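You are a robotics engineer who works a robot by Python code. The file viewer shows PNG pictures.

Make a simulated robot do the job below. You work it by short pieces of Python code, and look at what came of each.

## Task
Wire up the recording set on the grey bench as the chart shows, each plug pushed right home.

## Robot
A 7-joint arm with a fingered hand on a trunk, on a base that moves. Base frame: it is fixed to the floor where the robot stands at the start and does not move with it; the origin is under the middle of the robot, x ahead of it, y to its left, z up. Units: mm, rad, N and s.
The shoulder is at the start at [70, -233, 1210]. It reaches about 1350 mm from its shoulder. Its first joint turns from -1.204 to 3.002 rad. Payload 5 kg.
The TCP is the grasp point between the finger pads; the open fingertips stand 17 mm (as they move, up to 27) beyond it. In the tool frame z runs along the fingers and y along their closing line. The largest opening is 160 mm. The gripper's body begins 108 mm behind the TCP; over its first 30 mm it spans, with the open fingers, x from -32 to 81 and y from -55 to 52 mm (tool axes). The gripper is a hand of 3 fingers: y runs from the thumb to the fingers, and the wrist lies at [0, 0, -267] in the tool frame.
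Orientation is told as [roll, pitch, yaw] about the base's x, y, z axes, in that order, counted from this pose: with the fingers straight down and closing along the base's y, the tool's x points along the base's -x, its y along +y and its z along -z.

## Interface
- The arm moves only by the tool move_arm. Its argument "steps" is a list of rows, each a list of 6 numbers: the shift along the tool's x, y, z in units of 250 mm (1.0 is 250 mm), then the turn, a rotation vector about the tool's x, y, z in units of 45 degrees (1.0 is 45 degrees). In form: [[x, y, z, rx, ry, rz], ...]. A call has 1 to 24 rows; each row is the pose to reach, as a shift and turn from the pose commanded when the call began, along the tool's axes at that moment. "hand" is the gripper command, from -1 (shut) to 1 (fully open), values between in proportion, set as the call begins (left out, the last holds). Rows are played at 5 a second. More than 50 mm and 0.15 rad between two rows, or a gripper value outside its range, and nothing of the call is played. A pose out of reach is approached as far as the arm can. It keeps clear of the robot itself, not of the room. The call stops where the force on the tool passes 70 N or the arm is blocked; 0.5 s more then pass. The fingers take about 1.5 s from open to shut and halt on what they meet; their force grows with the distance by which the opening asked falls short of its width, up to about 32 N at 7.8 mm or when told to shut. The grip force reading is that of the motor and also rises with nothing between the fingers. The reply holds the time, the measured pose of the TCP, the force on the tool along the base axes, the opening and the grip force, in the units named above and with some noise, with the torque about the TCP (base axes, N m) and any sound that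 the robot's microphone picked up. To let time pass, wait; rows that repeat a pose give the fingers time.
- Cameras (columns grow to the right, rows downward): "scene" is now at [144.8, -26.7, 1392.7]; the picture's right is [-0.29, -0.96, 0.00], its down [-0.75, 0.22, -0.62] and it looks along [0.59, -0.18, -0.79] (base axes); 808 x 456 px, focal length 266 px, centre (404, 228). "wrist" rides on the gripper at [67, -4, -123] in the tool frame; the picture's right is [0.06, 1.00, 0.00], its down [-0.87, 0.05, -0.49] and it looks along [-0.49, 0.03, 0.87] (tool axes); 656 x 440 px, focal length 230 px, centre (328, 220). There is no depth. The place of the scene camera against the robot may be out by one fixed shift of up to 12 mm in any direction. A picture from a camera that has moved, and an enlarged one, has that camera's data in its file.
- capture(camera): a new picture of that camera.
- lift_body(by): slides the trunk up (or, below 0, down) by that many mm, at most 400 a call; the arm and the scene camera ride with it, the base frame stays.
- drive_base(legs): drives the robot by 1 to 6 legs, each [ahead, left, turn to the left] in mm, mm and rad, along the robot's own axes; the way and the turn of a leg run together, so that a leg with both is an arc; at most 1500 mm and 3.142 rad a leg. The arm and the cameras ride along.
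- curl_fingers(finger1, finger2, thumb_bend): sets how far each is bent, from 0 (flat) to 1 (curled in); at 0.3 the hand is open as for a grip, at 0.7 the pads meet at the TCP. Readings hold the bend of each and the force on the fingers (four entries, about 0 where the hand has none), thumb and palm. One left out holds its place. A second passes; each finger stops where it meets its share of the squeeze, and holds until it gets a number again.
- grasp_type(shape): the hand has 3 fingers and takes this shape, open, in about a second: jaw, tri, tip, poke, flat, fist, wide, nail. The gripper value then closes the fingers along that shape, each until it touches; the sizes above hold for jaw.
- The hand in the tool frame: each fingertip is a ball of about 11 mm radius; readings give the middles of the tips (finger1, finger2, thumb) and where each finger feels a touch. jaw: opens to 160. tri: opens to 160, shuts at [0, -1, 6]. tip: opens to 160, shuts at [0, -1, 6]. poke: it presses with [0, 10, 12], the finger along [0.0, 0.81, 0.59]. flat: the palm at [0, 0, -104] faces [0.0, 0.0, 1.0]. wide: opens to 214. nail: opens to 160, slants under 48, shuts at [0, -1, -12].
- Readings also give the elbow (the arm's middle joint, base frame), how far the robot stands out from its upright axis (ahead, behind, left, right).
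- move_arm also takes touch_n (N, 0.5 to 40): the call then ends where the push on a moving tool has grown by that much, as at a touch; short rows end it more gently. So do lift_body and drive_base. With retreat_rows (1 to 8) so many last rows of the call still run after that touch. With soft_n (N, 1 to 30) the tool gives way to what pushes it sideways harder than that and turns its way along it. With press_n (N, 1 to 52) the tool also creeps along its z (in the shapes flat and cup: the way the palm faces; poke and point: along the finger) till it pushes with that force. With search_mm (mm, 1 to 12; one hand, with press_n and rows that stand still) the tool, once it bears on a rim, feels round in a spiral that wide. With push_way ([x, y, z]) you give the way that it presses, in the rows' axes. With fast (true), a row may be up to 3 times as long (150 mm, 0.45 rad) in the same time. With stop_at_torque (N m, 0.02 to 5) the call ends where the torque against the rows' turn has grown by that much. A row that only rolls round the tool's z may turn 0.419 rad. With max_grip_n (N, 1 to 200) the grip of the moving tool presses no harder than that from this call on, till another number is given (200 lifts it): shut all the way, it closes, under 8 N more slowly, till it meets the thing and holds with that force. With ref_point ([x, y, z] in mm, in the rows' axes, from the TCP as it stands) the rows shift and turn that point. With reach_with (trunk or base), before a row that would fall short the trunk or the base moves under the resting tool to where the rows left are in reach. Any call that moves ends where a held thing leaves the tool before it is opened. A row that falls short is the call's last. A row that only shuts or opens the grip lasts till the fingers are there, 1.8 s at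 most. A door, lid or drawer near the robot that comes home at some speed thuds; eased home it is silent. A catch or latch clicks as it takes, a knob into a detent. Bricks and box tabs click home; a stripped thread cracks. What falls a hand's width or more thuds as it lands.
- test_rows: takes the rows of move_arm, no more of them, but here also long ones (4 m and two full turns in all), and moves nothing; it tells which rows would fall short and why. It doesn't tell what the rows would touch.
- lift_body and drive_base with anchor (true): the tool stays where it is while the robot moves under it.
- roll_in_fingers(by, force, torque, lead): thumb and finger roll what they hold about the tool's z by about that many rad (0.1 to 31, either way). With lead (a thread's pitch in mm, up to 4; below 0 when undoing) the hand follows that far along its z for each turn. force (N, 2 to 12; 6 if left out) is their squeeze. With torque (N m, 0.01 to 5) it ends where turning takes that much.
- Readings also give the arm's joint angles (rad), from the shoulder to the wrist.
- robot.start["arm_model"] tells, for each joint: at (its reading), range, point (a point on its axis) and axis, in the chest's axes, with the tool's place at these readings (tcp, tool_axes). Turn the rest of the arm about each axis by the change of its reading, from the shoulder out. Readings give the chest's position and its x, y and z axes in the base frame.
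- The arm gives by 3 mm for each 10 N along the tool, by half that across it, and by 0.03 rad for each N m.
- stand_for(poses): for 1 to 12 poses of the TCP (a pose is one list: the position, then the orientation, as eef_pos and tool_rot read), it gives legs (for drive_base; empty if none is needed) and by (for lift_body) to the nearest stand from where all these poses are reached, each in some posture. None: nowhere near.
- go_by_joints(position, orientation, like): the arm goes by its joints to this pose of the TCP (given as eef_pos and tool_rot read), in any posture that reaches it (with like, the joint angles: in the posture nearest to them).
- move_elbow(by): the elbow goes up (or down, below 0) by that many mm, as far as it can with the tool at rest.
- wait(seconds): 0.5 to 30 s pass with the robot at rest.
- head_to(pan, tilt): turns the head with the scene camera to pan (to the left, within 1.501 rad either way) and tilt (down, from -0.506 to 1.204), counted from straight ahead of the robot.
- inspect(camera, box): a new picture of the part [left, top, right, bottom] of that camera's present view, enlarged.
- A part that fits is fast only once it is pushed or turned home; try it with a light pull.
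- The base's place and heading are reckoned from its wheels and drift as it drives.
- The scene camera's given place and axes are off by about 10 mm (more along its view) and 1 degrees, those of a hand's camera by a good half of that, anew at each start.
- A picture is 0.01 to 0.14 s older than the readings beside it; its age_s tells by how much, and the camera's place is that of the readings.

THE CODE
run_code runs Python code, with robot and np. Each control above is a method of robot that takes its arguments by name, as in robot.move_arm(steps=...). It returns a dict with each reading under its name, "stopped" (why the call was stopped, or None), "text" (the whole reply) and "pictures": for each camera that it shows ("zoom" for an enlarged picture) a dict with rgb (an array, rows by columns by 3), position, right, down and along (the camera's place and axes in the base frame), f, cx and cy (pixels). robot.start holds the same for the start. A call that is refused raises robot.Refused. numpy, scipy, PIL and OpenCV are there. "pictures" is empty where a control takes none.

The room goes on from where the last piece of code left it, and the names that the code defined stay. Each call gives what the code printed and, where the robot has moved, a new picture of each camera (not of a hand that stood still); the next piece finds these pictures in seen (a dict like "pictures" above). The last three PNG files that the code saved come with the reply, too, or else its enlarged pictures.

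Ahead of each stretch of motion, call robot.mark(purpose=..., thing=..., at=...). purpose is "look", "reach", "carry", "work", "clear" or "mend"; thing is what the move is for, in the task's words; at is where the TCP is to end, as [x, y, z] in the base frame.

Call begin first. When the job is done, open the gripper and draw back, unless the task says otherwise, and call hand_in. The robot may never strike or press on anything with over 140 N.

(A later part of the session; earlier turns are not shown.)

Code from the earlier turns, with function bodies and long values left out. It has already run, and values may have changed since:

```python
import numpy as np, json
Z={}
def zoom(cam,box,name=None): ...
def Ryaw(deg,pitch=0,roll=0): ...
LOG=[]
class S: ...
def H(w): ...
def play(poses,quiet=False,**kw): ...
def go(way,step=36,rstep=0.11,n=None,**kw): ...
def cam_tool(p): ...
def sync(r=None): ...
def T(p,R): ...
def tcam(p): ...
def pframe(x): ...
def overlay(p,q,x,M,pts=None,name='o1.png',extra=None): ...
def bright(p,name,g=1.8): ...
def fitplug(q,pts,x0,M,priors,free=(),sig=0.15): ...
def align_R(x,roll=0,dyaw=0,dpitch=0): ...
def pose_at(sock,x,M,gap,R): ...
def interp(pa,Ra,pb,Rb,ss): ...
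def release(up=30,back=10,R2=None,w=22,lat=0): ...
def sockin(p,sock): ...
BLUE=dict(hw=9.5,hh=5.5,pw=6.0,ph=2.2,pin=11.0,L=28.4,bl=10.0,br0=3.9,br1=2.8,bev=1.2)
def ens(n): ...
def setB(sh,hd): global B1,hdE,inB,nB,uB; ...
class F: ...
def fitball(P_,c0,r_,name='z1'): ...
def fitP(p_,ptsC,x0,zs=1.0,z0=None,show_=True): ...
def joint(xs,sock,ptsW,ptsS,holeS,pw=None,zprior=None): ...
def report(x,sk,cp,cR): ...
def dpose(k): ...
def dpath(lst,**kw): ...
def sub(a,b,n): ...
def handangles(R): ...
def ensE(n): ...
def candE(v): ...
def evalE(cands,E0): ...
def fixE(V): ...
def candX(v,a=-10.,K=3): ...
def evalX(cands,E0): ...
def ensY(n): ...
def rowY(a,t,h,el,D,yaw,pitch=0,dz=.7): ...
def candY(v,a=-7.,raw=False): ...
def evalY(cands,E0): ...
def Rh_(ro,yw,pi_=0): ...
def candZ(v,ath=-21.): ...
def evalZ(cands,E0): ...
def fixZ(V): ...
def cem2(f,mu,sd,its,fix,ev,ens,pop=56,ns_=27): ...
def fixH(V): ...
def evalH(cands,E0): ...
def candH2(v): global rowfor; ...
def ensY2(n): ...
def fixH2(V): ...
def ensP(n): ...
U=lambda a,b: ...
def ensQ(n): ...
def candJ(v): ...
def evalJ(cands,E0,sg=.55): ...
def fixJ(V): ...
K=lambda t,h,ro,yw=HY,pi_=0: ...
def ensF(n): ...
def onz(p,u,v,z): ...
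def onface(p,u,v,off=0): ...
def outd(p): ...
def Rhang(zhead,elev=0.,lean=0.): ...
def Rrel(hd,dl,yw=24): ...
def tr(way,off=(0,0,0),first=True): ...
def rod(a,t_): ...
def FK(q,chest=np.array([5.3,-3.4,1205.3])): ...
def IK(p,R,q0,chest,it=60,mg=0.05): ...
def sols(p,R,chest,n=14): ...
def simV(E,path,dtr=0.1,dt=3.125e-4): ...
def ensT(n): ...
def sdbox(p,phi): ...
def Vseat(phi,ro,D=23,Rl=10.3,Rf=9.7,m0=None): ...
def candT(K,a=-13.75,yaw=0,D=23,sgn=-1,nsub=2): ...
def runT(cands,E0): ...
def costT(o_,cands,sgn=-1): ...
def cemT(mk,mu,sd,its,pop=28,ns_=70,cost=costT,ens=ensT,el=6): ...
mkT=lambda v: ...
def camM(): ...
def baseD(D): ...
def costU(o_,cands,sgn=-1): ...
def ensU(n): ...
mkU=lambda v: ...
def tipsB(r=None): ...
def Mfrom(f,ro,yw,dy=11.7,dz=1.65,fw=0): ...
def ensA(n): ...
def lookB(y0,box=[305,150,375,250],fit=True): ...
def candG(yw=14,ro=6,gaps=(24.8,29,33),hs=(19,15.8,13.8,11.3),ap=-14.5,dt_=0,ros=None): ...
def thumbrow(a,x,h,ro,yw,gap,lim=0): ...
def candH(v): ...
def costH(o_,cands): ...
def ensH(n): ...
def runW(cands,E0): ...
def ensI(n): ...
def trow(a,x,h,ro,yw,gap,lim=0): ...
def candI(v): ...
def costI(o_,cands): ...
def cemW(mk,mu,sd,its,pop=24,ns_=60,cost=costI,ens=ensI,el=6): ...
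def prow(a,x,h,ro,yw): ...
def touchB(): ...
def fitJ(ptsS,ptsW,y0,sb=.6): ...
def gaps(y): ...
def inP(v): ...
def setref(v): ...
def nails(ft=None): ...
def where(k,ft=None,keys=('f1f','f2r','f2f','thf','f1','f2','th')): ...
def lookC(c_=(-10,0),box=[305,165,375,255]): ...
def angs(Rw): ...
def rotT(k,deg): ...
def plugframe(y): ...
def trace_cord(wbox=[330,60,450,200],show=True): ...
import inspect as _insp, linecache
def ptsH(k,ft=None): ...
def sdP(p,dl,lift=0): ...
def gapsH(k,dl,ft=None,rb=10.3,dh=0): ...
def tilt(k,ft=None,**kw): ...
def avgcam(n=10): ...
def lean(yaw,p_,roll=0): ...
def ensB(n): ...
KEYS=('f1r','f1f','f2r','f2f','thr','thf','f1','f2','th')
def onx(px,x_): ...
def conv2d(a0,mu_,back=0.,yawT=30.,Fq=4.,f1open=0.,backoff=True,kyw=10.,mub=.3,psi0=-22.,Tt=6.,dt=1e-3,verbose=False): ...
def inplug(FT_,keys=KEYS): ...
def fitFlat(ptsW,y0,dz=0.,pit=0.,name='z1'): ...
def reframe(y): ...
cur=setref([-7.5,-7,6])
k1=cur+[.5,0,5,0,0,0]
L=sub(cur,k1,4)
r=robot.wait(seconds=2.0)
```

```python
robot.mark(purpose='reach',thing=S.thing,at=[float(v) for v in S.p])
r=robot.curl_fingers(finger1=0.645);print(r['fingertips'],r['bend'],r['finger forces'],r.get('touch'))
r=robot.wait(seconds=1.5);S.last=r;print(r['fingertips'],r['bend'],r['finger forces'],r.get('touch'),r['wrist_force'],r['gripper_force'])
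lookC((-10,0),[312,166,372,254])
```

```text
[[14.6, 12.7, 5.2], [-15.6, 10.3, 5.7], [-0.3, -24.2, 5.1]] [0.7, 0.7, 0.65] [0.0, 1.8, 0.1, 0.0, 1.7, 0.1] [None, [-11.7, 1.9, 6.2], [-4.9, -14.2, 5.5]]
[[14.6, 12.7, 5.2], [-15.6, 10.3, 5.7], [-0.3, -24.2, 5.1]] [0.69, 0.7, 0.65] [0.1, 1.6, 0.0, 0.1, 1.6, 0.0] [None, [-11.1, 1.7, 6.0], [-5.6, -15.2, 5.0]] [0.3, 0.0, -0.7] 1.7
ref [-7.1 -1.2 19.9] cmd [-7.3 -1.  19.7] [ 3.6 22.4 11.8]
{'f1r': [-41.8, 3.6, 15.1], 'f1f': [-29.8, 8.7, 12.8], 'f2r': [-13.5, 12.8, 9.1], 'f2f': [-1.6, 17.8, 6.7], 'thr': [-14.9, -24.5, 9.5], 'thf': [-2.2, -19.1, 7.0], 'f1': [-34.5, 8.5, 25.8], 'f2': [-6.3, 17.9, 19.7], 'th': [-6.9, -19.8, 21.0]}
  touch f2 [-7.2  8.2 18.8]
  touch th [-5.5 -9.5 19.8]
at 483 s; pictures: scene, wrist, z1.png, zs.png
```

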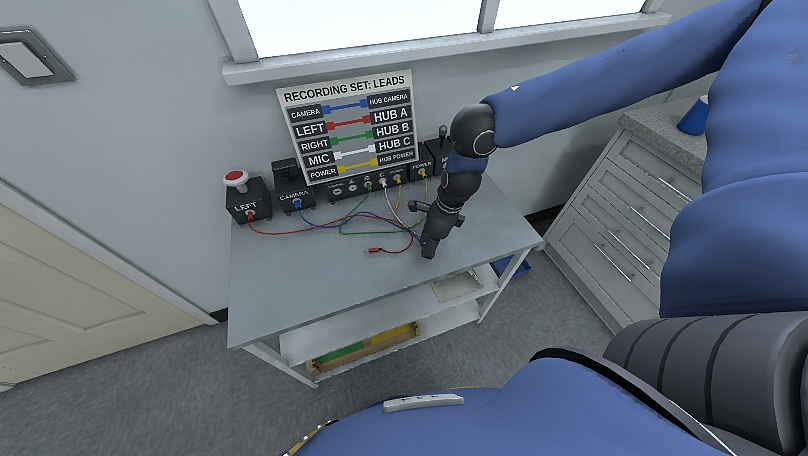

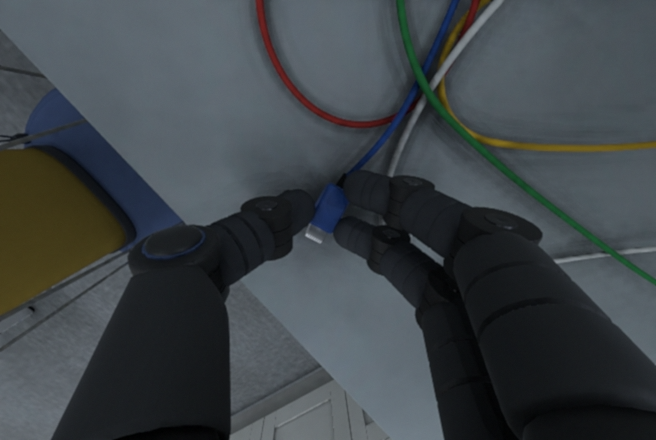

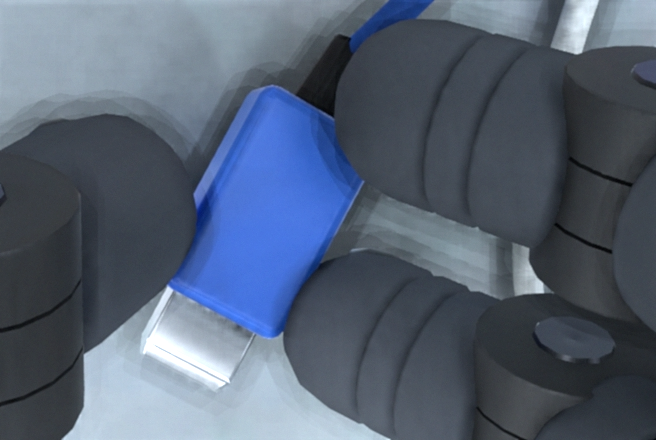

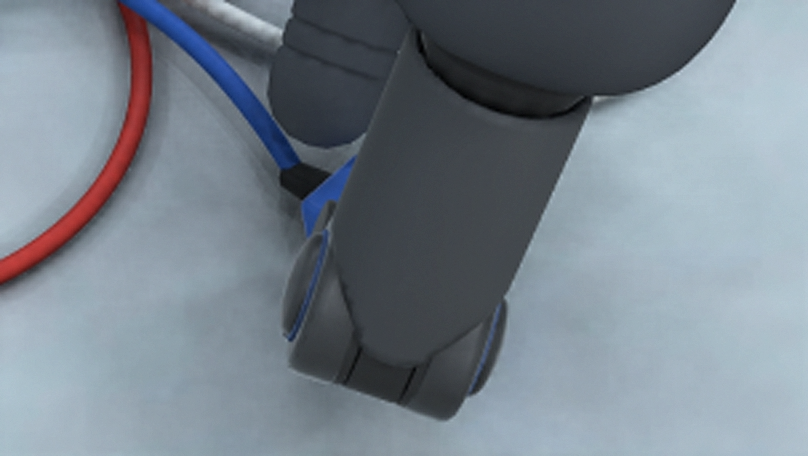

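```python
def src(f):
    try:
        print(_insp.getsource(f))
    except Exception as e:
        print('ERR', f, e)
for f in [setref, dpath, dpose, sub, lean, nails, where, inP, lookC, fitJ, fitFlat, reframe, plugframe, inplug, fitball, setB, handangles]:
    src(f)
print(KEYS)
print(BLUE)
```

```text
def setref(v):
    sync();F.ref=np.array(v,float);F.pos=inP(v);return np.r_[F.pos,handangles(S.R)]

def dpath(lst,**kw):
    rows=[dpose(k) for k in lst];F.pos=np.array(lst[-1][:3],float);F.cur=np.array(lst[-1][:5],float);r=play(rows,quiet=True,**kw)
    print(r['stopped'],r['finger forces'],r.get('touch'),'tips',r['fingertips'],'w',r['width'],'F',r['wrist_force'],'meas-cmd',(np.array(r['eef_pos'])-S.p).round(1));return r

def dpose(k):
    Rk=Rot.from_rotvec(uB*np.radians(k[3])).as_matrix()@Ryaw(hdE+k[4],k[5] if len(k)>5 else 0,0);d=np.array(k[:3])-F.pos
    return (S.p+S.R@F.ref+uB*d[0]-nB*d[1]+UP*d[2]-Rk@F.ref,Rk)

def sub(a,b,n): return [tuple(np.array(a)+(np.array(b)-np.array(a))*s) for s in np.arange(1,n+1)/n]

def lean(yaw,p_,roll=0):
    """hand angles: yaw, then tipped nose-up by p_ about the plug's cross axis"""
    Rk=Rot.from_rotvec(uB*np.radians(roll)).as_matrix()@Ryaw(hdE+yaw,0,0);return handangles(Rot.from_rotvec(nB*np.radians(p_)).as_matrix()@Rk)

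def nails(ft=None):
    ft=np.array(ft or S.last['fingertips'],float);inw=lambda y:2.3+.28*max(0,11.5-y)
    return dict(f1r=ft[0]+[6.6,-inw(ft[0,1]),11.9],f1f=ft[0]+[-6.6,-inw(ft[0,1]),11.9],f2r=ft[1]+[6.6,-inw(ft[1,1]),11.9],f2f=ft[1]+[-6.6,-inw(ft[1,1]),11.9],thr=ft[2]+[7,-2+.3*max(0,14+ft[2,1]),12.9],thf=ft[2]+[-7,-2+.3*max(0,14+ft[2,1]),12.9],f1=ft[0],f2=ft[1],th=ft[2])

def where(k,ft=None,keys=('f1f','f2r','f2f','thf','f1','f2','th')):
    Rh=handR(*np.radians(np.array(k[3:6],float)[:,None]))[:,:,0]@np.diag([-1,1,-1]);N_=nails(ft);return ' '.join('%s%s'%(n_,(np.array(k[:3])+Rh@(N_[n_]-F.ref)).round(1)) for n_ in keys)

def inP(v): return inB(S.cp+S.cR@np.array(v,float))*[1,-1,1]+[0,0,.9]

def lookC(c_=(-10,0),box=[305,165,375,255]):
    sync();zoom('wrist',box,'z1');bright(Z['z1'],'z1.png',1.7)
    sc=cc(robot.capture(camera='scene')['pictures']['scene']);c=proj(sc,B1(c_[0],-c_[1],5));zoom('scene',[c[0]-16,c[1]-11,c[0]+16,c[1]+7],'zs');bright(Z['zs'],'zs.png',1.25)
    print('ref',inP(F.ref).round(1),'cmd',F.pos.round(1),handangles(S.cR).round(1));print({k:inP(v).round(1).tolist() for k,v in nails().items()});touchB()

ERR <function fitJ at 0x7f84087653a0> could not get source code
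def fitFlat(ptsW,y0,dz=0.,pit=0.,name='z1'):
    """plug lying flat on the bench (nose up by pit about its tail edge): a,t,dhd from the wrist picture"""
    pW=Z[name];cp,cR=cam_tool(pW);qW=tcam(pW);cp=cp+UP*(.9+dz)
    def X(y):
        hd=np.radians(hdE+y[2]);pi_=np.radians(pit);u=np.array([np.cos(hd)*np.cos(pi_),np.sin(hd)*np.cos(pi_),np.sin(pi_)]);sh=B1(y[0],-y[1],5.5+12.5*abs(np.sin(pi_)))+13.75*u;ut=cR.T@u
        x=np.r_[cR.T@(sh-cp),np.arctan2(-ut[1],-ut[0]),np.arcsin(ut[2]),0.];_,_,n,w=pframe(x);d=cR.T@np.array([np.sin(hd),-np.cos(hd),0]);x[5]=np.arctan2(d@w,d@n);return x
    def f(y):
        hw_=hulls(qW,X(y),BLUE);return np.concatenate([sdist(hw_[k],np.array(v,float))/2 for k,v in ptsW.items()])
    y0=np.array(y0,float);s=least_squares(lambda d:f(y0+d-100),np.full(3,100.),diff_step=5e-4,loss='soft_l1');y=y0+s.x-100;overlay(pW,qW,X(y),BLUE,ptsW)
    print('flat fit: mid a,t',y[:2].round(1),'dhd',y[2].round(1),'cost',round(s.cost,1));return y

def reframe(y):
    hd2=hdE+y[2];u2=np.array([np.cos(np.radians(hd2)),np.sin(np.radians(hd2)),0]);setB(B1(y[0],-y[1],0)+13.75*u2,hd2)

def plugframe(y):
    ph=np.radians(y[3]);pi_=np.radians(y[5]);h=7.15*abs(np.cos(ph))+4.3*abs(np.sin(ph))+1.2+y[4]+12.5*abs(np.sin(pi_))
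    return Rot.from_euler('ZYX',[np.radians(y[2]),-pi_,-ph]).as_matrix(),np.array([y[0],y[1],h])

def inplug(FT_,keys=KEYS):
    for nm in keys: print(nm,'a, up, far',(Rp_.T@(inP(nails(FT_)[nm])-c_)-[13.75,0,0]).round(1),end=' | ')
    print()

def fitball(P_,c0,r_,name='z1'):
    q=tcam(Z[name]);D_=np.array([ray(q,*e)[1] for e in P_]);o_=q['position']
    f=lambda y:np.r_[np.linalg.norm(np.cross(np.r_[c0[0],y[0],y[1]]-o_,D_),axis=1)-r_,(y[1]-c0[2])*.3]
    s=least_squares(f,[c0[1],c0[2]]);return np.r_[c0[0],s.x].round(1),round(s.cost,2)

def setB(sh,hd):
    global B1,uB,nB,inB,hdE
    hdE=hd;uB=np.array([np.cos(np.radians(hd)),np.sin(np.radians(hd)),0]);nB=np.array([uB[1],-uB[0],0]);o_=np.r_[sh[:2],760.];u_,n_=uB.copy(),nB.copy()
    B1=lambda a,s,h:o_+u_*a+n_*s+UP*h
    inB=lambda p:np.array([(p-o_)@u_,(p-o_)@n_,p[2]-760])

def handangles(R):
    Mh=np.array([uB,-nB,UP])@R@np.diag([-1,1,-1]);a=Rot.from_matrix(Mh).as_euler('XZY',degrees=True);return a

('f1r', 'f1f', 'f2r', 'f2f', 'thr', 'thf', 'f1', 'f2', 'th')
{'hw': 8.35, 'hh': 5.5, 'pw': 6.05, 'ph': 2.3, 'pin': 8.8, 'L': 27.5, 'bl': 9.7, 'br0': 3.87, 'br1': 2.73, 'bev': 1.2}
at 483 s; pictures: none, as the robot has not moved
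```

```python
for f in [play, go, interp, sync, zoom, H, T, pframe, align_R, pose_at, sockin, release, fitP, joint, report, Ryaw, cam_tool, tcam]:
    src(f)
lookC((-10,0),[305,165,375,255])
```

```text
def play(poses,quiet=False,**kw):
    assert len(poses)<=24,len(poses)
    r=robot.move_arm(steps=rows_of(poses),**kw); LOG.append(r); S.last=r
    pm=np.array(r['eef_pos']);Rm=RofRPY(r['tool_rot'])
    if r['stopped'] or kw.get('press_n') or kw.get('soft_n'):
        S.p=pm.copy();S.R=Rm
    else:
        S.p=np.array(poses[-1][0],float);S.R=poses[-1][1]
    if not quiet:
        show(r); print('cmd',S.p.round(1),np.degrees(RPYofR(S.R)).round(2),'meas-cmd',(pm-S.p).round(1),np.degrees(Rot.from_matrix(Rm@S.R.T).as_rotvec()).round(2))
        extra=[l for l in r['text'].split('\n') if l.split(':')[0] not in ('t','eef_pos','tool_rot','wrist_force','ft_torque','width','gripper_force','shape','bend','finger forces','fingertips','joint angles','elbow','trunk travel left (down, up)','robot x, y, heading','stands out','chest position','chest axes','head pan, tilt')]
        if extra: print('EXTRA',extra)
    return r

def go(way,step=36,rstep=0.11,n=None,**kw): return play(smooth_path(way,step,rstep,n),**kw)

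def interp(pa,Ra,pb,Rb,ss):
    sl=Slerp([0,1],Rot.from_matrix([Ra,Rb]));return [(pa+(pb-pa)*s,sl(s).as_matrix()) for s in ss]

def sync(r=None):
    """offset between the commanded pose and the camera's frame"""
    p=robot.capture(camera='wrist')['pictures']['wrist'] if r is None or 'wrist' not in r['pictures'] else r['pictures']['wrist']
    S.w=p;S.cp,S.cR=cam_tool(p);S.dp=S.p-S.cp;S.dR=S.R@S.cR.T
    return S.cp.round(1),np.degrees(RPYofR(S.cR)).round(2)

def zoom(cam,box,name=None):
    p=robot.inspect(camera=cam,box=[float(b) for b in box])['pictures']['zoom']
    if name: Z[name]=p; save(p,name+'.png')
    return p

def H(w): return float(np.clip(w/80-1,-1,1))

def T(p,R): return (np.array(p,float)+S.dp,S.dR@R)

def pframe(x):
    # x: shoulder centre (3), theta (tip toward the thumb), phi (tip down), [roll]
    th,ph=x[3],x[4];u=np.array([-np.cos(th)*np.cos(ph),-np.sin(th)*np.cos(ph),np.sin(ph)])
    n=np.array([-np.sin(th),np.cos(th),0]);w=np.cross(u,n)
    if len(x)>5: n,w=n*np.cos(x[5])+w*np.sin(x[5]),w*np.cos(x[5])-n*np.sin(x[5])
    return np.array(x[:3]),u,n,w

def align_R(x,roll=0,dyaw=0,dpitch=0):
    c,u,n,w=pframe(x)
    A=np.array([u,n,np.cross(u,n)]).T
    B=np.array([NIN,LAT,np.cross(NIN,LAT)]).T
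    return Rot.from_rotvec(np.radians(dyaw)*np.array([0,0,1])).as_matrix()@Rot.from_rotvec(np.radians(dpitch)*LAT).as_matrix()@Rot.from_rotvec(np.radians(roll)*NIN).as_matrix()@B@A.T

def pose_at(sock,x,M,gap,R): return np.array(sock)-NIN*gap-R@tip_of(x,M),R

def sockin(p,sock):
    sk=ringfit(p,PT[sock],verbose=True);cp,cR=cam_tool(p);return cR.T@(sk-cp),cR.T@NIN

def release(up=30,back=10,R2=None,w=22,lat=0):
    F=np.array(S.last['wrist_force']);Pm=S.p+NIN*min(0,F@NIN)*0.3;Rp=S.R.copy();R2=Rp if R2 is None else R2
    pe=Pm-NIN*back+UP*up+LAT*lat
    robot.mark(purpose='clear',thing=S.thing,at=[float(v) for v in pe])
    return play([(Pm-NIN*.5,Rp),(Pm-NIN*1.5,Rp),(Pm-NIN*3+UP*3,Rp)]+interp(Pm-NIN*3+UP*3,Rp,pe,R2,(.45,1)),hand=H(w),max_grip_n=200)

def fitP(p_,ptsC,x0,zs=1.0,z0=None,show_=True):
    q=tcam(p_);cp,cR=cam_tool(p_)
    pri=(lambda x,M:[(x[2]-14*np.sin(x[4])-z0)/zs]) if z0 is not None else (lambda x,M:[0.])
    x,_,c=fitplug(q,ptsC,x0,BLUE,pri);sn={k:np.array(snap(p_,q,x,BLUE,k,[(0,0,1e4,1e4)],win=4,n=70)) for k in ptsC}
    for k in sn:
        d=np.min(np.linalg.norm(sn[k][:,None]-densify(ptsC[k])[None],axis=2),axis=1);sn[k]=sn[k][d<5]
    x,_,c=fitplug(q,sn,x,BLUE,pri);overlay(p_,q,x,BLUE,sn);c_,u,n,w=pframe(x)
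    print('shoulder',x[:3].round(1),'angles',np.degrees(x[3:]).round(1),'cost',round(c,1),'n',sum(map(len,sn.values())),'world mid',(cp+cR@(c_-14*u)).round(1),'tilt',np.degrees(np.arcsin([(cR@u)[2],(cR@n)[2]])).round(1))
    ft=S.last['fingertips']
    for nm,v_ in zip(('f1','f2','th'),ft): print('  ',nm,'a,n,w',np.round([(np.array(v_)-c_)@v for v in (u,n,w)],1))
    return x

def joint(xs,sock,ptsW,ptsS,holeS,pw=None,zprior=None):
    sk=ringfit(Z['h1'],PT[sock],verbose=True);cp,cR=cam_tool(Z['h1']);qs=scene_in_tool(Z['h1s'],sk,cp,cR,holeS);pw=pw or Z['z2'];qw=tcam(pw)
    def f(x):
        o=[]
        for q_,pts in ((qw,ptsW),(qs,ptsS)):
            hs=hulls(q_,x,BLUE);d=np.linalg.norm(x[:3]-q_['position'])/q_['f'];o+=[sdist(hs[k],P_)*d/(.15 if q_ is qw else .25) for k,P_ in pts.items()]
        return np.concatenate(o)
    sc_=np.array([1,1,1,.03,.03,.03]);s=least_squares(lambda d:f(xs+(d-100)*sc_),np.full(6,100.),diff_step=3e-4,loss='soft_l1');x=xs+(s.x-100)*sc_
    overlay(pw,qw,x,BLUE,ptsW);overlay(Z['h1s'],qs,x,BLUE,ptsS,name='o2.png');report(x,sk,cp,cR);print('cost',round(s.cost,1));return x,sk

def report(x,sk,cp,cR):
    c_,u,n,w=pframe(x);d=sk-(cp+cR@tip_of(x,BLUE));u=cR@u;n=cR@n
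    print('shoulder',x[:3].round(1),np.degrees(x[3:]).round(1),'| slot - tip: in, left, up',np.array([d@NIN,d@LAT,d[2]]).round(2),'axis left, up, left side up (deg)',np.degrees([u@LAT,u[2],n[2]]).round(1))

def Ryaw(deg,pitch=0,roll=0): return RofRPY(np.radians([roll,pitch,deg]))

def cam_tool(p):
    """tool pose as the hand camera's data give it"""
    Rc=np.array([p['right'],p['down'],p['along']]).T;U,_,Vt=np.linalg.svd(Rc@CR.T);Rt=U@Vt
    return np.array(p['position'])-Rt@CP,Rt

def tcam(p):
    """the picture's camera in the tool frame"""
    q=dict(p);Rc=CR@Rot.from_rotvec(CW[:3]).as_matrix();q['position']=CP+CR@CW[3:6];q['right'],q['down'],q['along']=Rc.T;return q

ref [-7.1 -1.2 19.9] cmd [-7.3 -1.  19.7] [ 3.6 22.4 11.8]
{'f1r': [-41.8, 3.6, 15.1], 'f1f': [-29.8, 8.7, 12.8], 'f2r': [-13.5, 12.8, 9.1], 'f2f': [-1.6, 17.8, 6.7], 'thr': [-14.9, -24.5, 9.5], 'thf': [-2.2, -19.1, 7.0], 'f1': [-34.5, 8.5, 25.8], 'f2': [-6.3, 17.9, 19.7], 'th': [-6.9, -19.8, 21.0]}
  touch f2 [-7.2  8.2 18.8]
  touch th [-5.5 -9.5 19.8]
at 483 s; pictures: z1.png, zs.png
```

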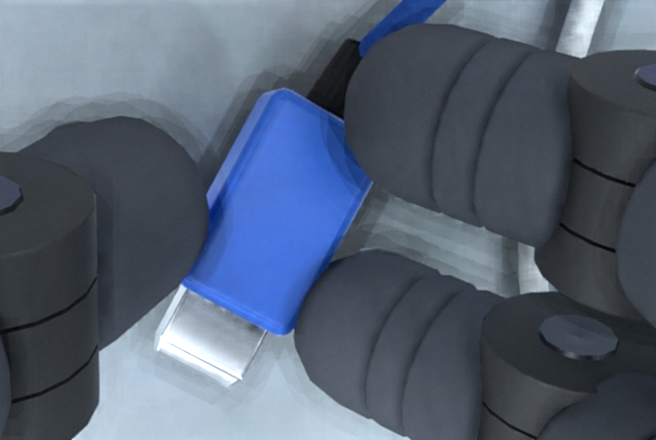

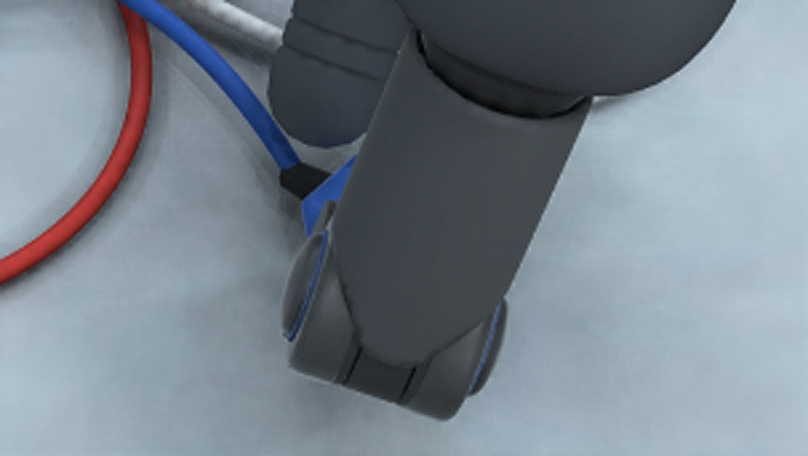

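```python
print(S.last['fingertips'],S.last['bend'],S.last['finger forces'],S.last['touch'])
zoom('wrist',[312,172,368,250],'z2');bright(Z['z2'],'z2.png',1.8)
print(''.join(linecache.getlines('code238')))
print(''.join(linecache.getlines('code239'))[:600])
```

```text
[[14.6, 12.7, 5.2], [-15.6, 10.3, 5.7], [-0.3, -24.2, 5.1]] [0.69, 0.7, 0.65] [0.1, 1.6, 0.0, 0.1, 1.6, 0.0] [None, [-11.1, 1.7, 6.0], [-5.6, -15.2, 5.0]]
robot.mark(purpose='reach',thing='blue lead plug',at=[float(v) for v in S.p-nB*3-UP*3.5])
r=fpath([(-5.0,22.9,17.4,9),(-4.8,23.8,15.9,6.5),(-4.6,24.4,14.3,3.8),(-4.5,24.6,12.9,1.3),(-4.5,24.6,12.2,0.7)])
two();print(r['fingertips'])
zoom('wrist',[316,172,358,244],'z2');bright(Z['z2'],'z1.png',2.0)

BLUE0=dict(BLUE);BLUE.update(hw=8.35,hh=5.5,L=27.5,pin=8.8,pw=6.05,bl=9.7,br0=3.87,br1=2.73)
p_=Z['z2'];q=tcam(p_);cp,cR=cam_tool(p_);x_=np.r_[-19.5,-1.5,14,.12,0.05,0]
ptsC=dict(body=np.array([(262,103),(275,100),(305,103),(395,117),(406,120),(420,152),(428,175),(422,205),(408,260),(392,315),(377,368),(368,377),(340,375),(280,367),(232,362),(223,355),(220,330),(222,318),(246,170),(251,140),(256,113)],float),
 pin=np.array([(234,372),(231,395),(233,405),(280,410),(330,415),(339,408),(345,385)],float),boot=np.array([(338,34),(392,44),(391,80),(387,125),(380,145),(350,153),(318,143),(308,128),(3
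at 483 s; pictures: z2.png
```

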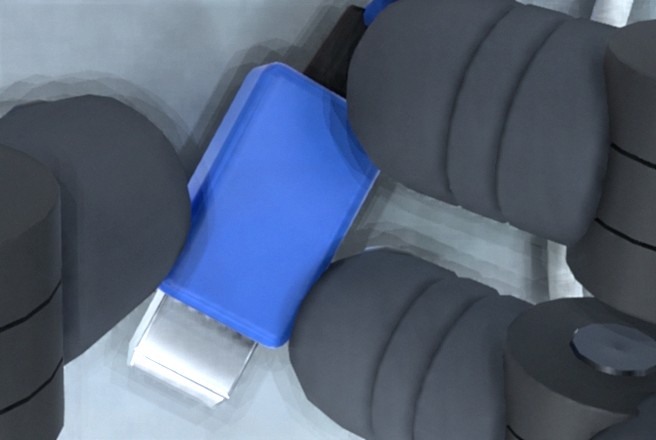

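```python
ptsC=dict(body=np.array([(251,70),(262,65),(276,62),(290,67)],float),pin=np.array([(158,295),(145,325),(130,358),(130,366),(175,386),(218,406),(228,400),(242,372),(256,347)],float),boot=np.array([(305,72),(330,38),(353,8)],float))
ptsC['body']=np.array([(190,190),(210,150),(232,108),(250,72),(262,65),(276,62),(290,67)],float)
pb2=np.array([(379,176),(360,212),(340,248)],float);pb3=np.array([(287,340),(277,347),(262,344)],float);pb4=np.array([(161,284),(163,290)],float);pb5=np.array([(305,77),(345,98)],float)
ptsC['body']=np.vstack([ptsC['body'],pb5,pb2,pb3,pb4])
x0=np.r_[-14,-10,8,np.radians(26),np.radians(-24),0]
xs2=fitP(Z['z2'],ptsC,x0)
xs2b=fitP(Z['z2'],ptsC,x0,z0=15,zs=.5)
```

```text
shoulder [-12.5  -9.8   5.8] angles [ 28.9 -25.2   4.6] cost 10.0 n 79 world mid [ 520.2 -221.5  774.7] tilt [14.4  2.4]
   f1 a,n,w [-31.1   7.7  14.6]
   f2 a,n,w [-6.3 19.2  1.5]
   th a,n,w [ -3.1 -18.3   3.7]
shoulder [-12.6  -9.8   5.9] angles [ 29.1 -26.1   4.1] cost 14.7 n 79 world mid [ 520.2 -221.6  774.3] tilt [15.4  1.9]
   f1 a,n,w [-30.8   7.5  15.4]
   f2 a,n,w [-6.3 19.2  1.9]
   th a,n,w [ -3.  -18.4   3.6]
at 483 s; pictures: o1.png
```

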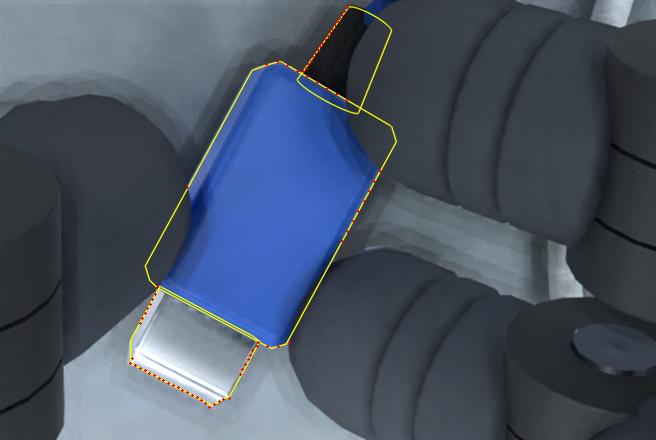

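```python
print(setref(F.ref).round(1),F.ref)
tgt=(F.pos[0],F.pos[1],13.6,0.3,22.6,0.0)
print(where(tgt,[[14.6,22,5.2],[-15.6,10.3,5.7],[-.3,-24.2,5.1]],KEYS))
robot.mark(purpose='work',thing='blue lead plug',at=[float(v) for v in dpose(tgt)[0]])
for k in range(2):
    r=robot.curl_fingers(finger1=0.645);S.last=r;LOG.append(r);print(r['fingertips'],r['finger forces'],r['touch'],r['stopped'])
zoom('wrist',[312,172,368,250],'z2');bright(Z['z2'],'z2.png',1.8)
```

```text
[-7.1 -1.2 19.9  3.6 22.3 11.9] [-7.5 -7.   6. ]
f1r[-43.9  12.5   2.6] f1f[-31.7  17.6   2.6] f2r[-11.3  13.    2.1] f2f[ 0.8 18.1  2.1] thr[-12.8 -24.3   1.5] thf[  0.1 -18.9   1.5] f1[-38.6  17.1  14.5] f2[-6.3 17.9 14. ] th[ -7.1 -19.8  14.4]
[[14.4, 17.9, 5.5], [-15.6, 10.3, 5.7], [-0.3, -24.2, 5.1]] [0.0, 1.8, 0.1, 0.0, 1.7, 0.1] [None, [-10.5, 1.8, 5.8], [-4.7, -14.9, 5.2]] None
[[15.4, 21.2, 6.1], [-15.6, 10.3, 5.7], [-0.3, -24.2, 5.1]] [0.0, 1.6, 0.0, 0.1, 1.6, 0.0] [None, [-11.1, 2.5, 6.0], [-4.3, -15.6, 5.2]] None
at 485 s; pictures: scene, wrist, z2.png
```

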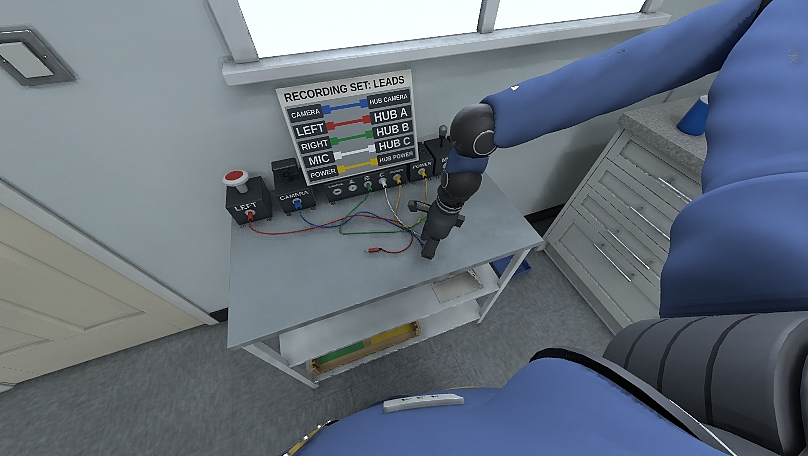

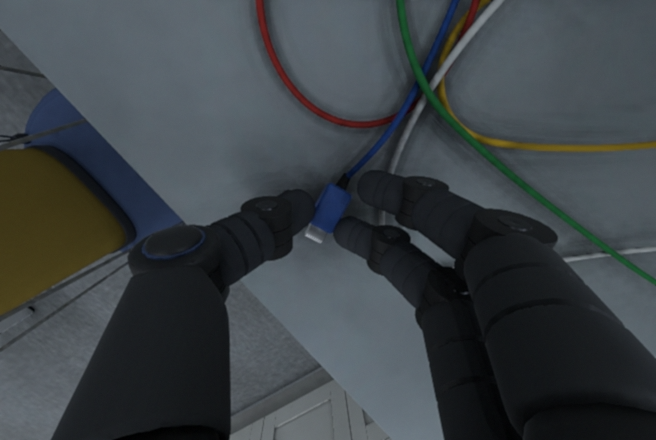

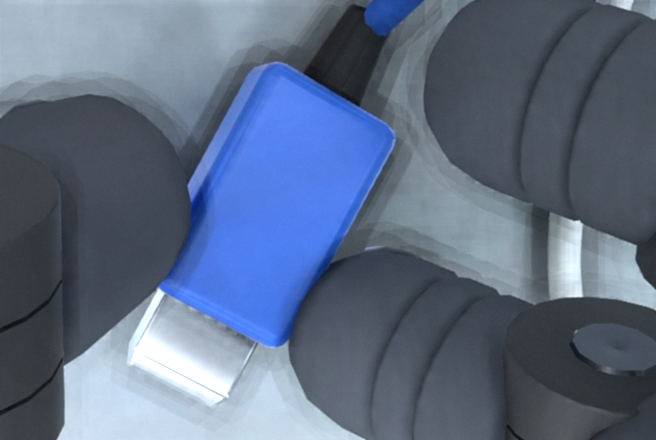

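```python
cur=setref(F.ref);print(cur.round(1))
tgt=(cur[0],cur[1],13.6,0.3,22.6,0.0)
r=dpath(sub(cur,tgt,7),touch_n=3.5)
lookC((-10,0),[312,172,368,250])
```

```text
[-7.1 -1.2 19.9  3.6 22.3 11.9]
None [0.0, 2.1, 0.0, 0.0, 3.2, 0.0] [None, [-11.1, 2.1, 5.7], [-1.8, -19.3, 10.5]] tips [[15.4, 21.2, 6.1], [-15.1, 9.1, 6.8], [-0.3, -24.2, 5.1]] w 32.8 F [0.3, 0.5, 1.9] meas-cmd [1.4 1.  0.1]
ref [-6.4 -0.4 13.4] cmd [-7.1 -1.2 13.6] [ 0.1 22.8 -0.3]
{'f1r': [-43.6, 12.1, 1.3], 'f1f': [-31.4, 17.2, 1.4], 'f2r': [-10.5, 12.1, 0.7], 'f2f': [1.6, 17.3, 0.8], 'thr': [-12.0, -23.6, 1.3], 'thf': [0.9, -18.1, 1.4], 'f1': [-38.5, 16.7, 13.2], 'f2': [-5.6, 17.4, 12.7], 'th': [-6.4, -19.0, 14.2]}
  touch f2 [-6.6  9.4 12.8]
  touch th [ -6.9 -13.9   8. ]
at 487 s; pictures: scene, wrist, z1.png, zs.png
```

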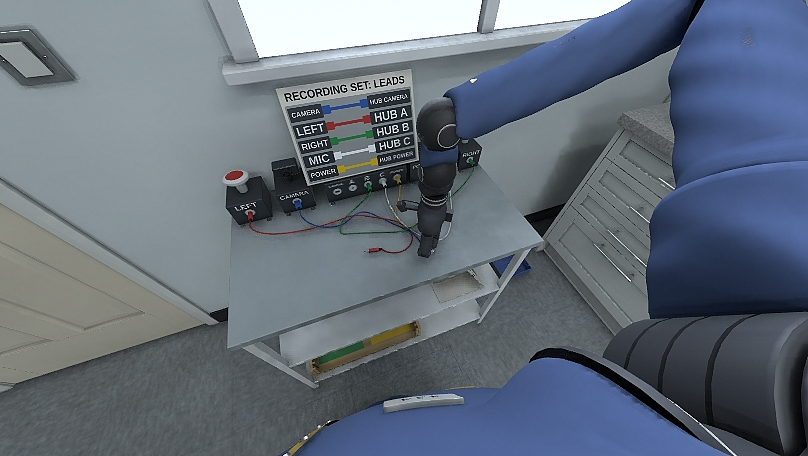

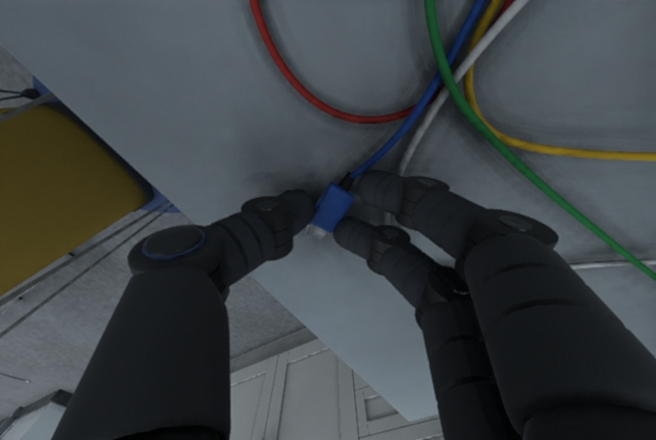

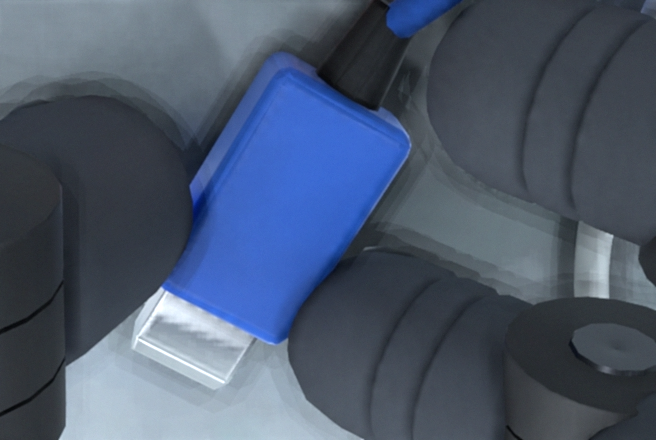

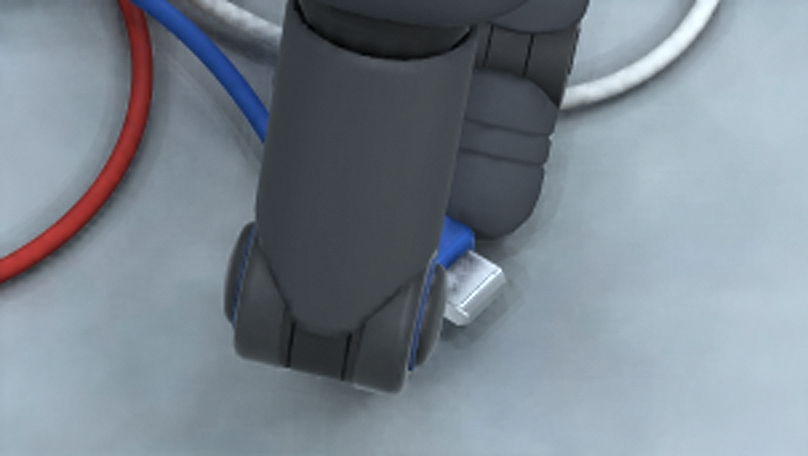

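```python
def fit2(body,pin,boot,x0,name='z1',**kw):
    pts={k:np.array(v,float) for k,v in dict(body=body,pin=pin,boot=boot).items() if len(v)}
    q=tcam(Z[name]);x,_,c=fitplug(q,pts,x0,BLUE,lambda x,M:[0.]);overlay(Z[name],q,x,BLUE,pts);c_,u,n,w=pframe(x);cp,cR=cam_tool(Z[name])
    print('shoulder',x[:3].round(1),'angles',np.degrees(x[3:]).round(1),'cost',round(c,1),'tail h',((cp+cR@(c_-27.5*u))[2]-759.1).round(1),'tilt',np.degrees(np.arcsin([(cR@u)[2],(cR@n)[2]])).round(1))
    for nm,v_ in zip(('f1','f2','th'),S.last['fingertips']): print('  ',nm,'a,n,w',np.round([(np.array(v_)-c_)@v for v in (u,n,w)],1))
    return x
xs3=fit2([(192,188),(215,147),(240,103),(266,60),(275,53),(290,53),(312,65),(392,113),(402,124),(410,140),(409,152),(385,192),(360,229),(342,257),(284,339),(275,344),(262,341),(166,286)],
 [(160,292),(147,315),(134,338),(135,349),(175,370),(215,389),(226,383),(240,360),(252,340)],[(320,66),(345,36),(372,3),(384,100),(398,66)],xs2)
```

```text
shoulder [-11.6  -9.4   6.8] angles [ 29.1 -11.4   3.7] cost 18.9 tail h 7.1 tilt [11.6  3.8]
   f1 a,n,w [-37.5  14.1   7.4]
   f2 a,n,w [-5.8 17.9  0. ]
   th a,n,w [ -2.2 -18.2   3.4]
at 487 s; pictures: o1.png
```

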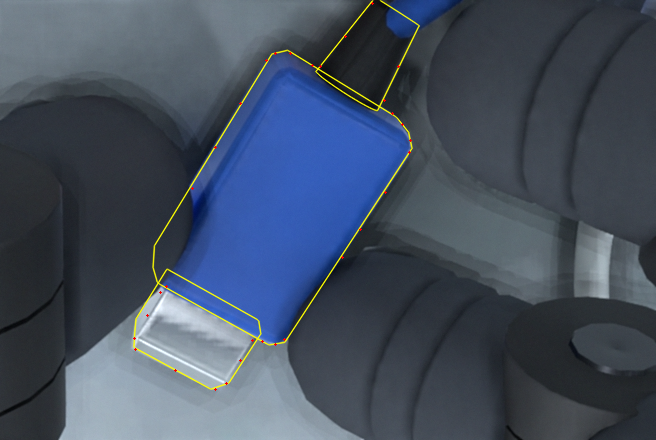

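```python
cur=setref(F.ref);k=cur.copy();k[2]+=0.8
r=dpath([tuple(k)])
r=robot.curl_fingers(finger1=0.70);S.last=r;LOG.append(r);print(r['fingertips'],r['bend'],r['finger forces'],r['touch'],r['stopped'])
sync();zoom('wrist',[312,172,368,250],'z1');bright(Z['z1'],'z1.png',1.8)
```

```text
None [0.1, 2.1, 0.0, 0.0, 3.3, 0.1] [None, [-11.6, 1.3, 6.1], [0.0, -19.8, 10.7]] tips [[15.5, 22.2, 6.4], [-15.1, 9.1, 6.8], [-0.3, -24.2, 5.1]] w 33.5 F [0.5, -0.2, 2.0] meas-cmd [ 1.4  1.  -0.7]
[[15.0, 20.4, 5.6], [-15.1, 9.1, 6.8], [-0.3, -24.2, 5.1]] [0.65, 0.7, 0.65] [0.1, 2.0, 0.0, 0.0, 3.4, 0.0] [None, [-10.4, 2.3, 6.6], [-2.3, -20.0, 11.4]] None
at 488 s; pictures: scene, wrist, z1.png
```

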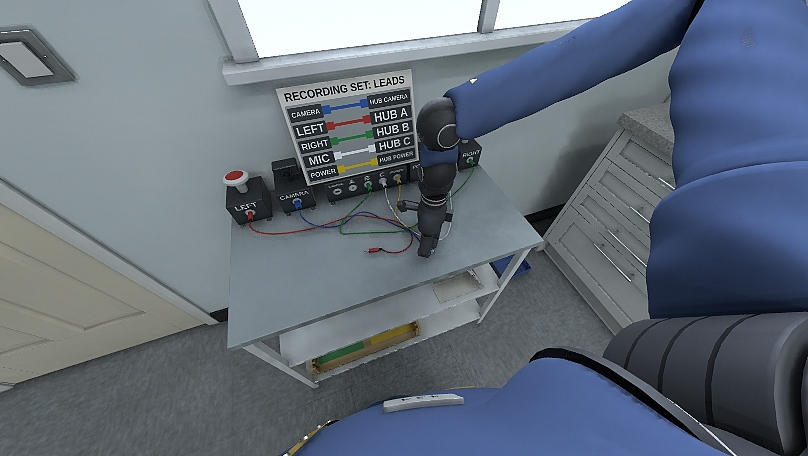

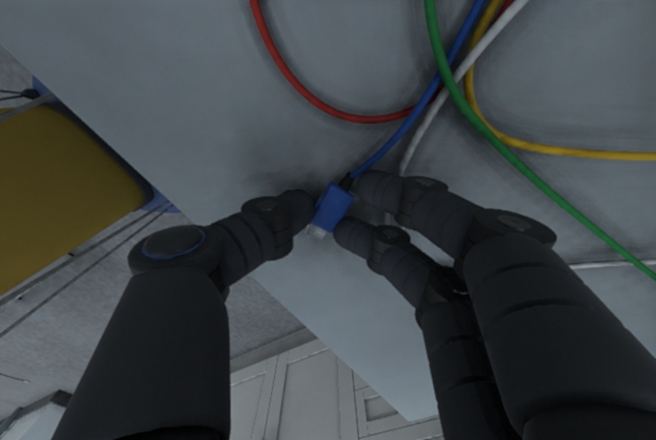

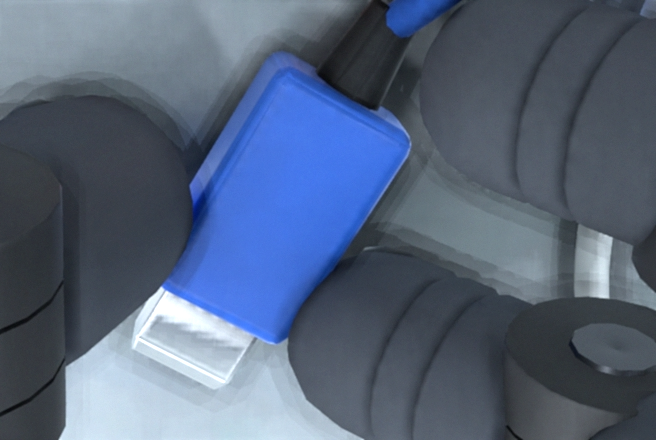

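```python
k=np.r_[F.pos,handangles(S.R)];k[2]+=0.8
r=dpath([tuple(k)],max_grip_n=5)
def cf(**kw):
    r=robot.curl_fingers(**kw);S.last=r;LOG.append(r);print(r['fingertips'],r['bend'],r['finger forces'],r['touch'],r['stopped'],r['wrist_force']);return r
r=cf(finger1=0.70)
sync();zoom('wrist',[312,172,368,250],'z1');bright(Z['z1'],'z1.png',1.8)
```

```text
None [0.0, 1.9, 0.1, 0.1, 1.9, 0.1] [None, [-10.4, 1.6, 5.9], [-5.2, -15.1, 5.1]] tips [[15.4, 18.9, 7.1], [-15.1, 9.1, 6.8], [-0.3, -24.2, 5.1]] w 30.6 F [0.2, -0.4, -0.5] meas-cmd [ 0.2  1.1 -1.4]
[[14.8, 16.6, 7.3], [-15.1, 9.1, 6.8], [-0.3, -24.2, 5.1]] [0.66, 0.71, 0.65] [0.8, 1.6, 0.1, 0.0, 2.0, 0.1] [[8.3, 10.4, 9.7], [-10.9, 0.3, 6.2], [-5.6, -15.2, 5.3]] None [0.2, -0.3, 1.3]
at 490 s; pictures: scene, wrist, z1.png
```

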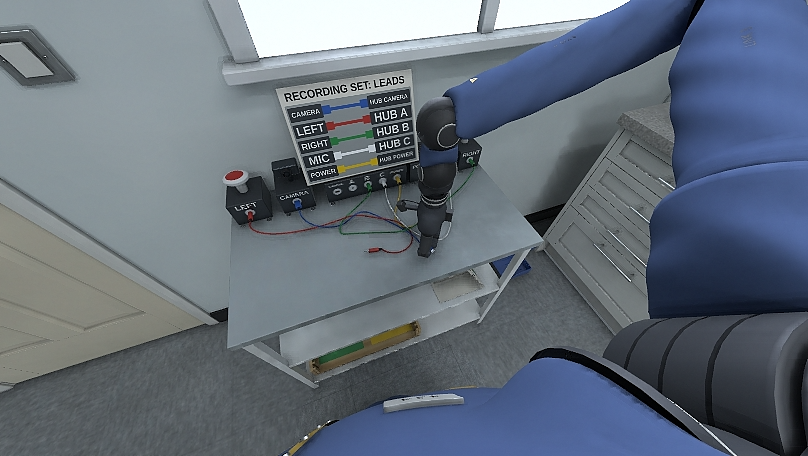

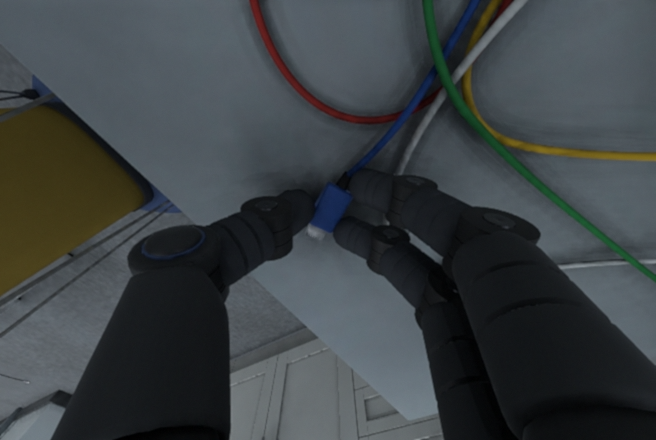

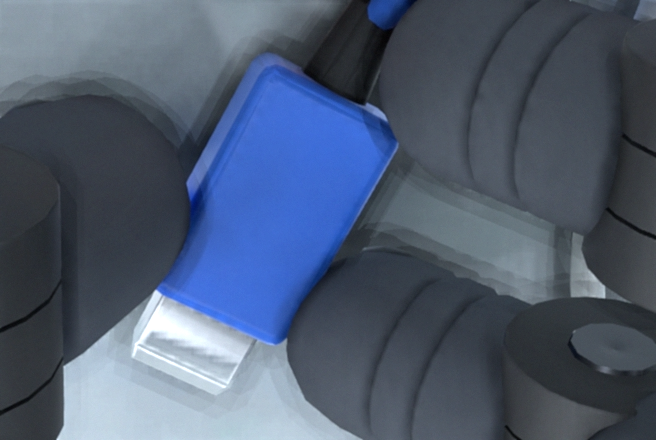

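```python
r=cf(finger1=0.70)
sync();zoom('wrist',[312,172,368,250],'z1');bright(Z['z1'],'z1.png',1.8)
```

```text
[[14.8, 14.9, 7.0], [-15.1, 9.1, 6.8], [0.1, -23.8, 5.8]] [0.68, 0.71, 0.64] [1.6, 1.4, 0.0, 0.1, 2.3, 0.0] [[8.4, 9.1, 9.0], [-12.2, -0.2, 5.4], [-3.5, -14.9, 5.8]] None [-0.1, -0.9, 0.1]
at 491 s; pictures: scene, wrist, z1.png
```

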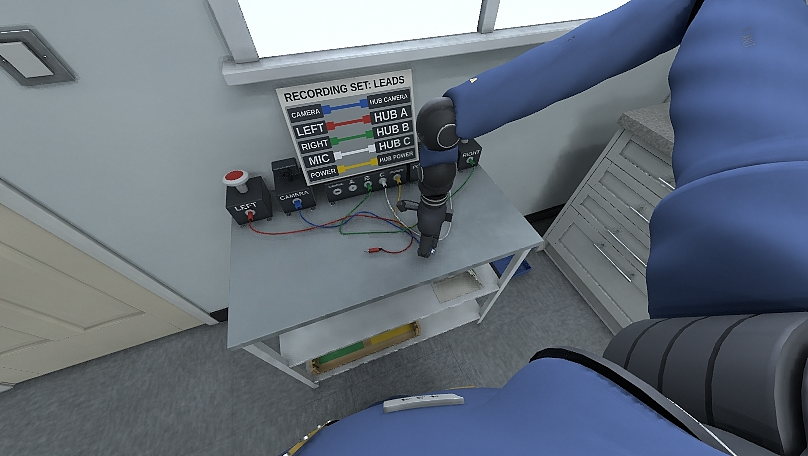

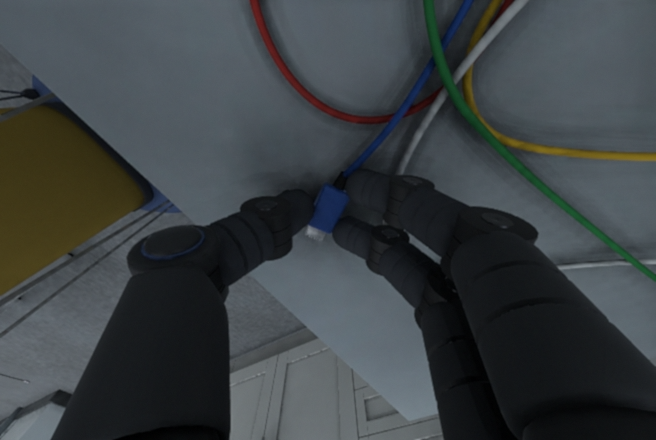

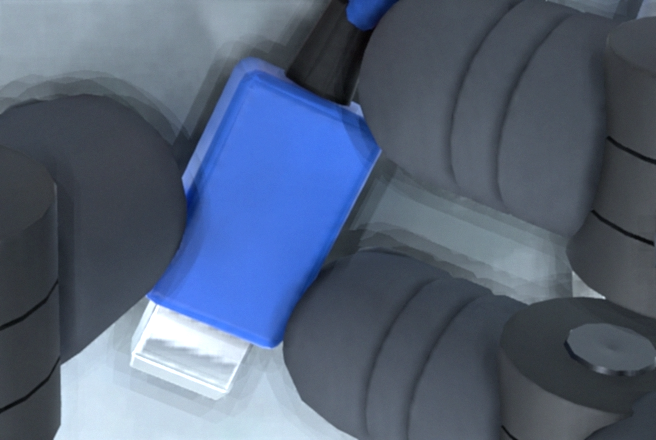

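```python
r=cf(finger1=0.715)
sync();zoom('wrist',[312,172,368,250],'z1');bright(Z['z1'],'z1.png',1.8)
```

```text
[[14.8, 11.8, 5.1], [-15.1, 9.1, 6.8], [0.4, -25.5, 6.3]] [0.69, 0.71, 0.64] [1.8, 1.3, 0.0, 0.0, 2.4, 0.0] [[8.7, 7.9, 9.0], [-12.0, 0.0, 5.1], [-4.1, -14.8, 6.2]] None [-0.3, -0.1, -0.3]
at 492 s; pictures: scene, wrist, z1.png
```

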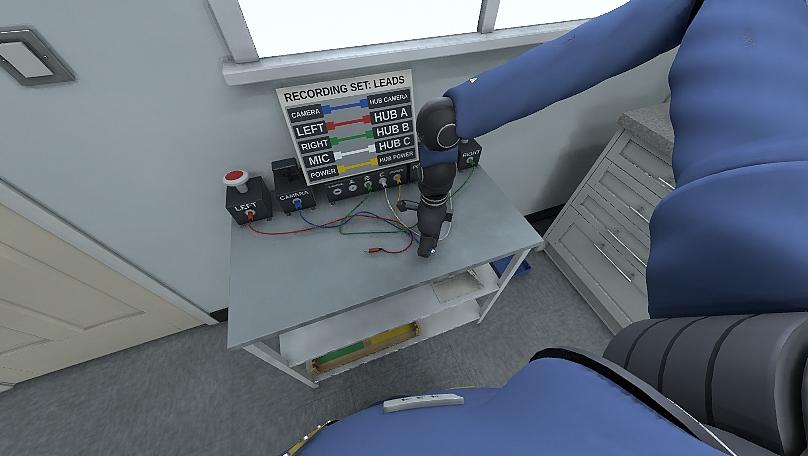

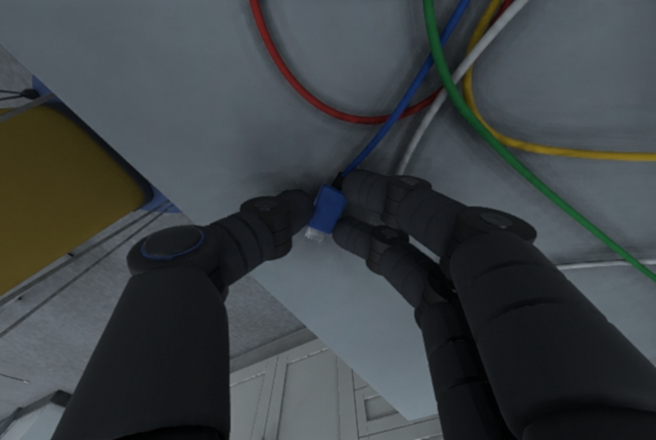

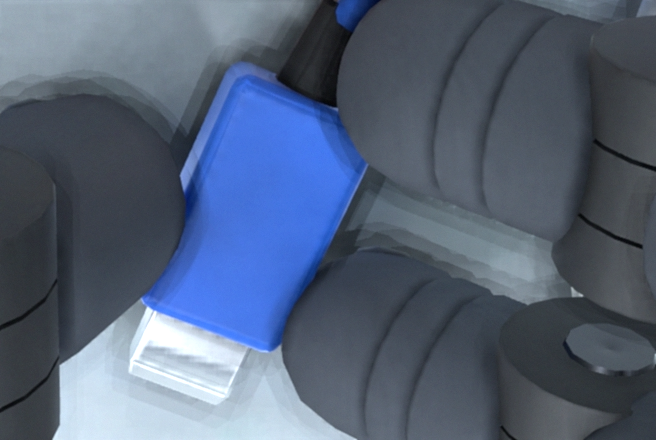

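```python
xs4=fit2([(182,174),(200,130),(222,78),(230,66),(240,62),(272,71),(366,169),(345,212),(320,264),(279,345),(270,351),(255,350),(150,309),(143,301),(147,290)],
 [(145,313),(136,338),(128,360),(131,375),(175,390),(218,404),(228,398),(240,372),(247,351)],[(278,72),(300,38),(324,3)],xs3)
```

```text
shoulder [-13.2 -10.4   6. ] angles [ 22.5 -14.7   0.9] cost 14.7 tail h 6.6 tilt [14.9  1. ]
   f1 a,n,w [-33.1  10.    9.4]
   f2 a,n,w [-5.8 18.8  0.4]
   th a,n,w [ -6.7 -19.1   1.7]
at 492 s; pictures: o1.png
```

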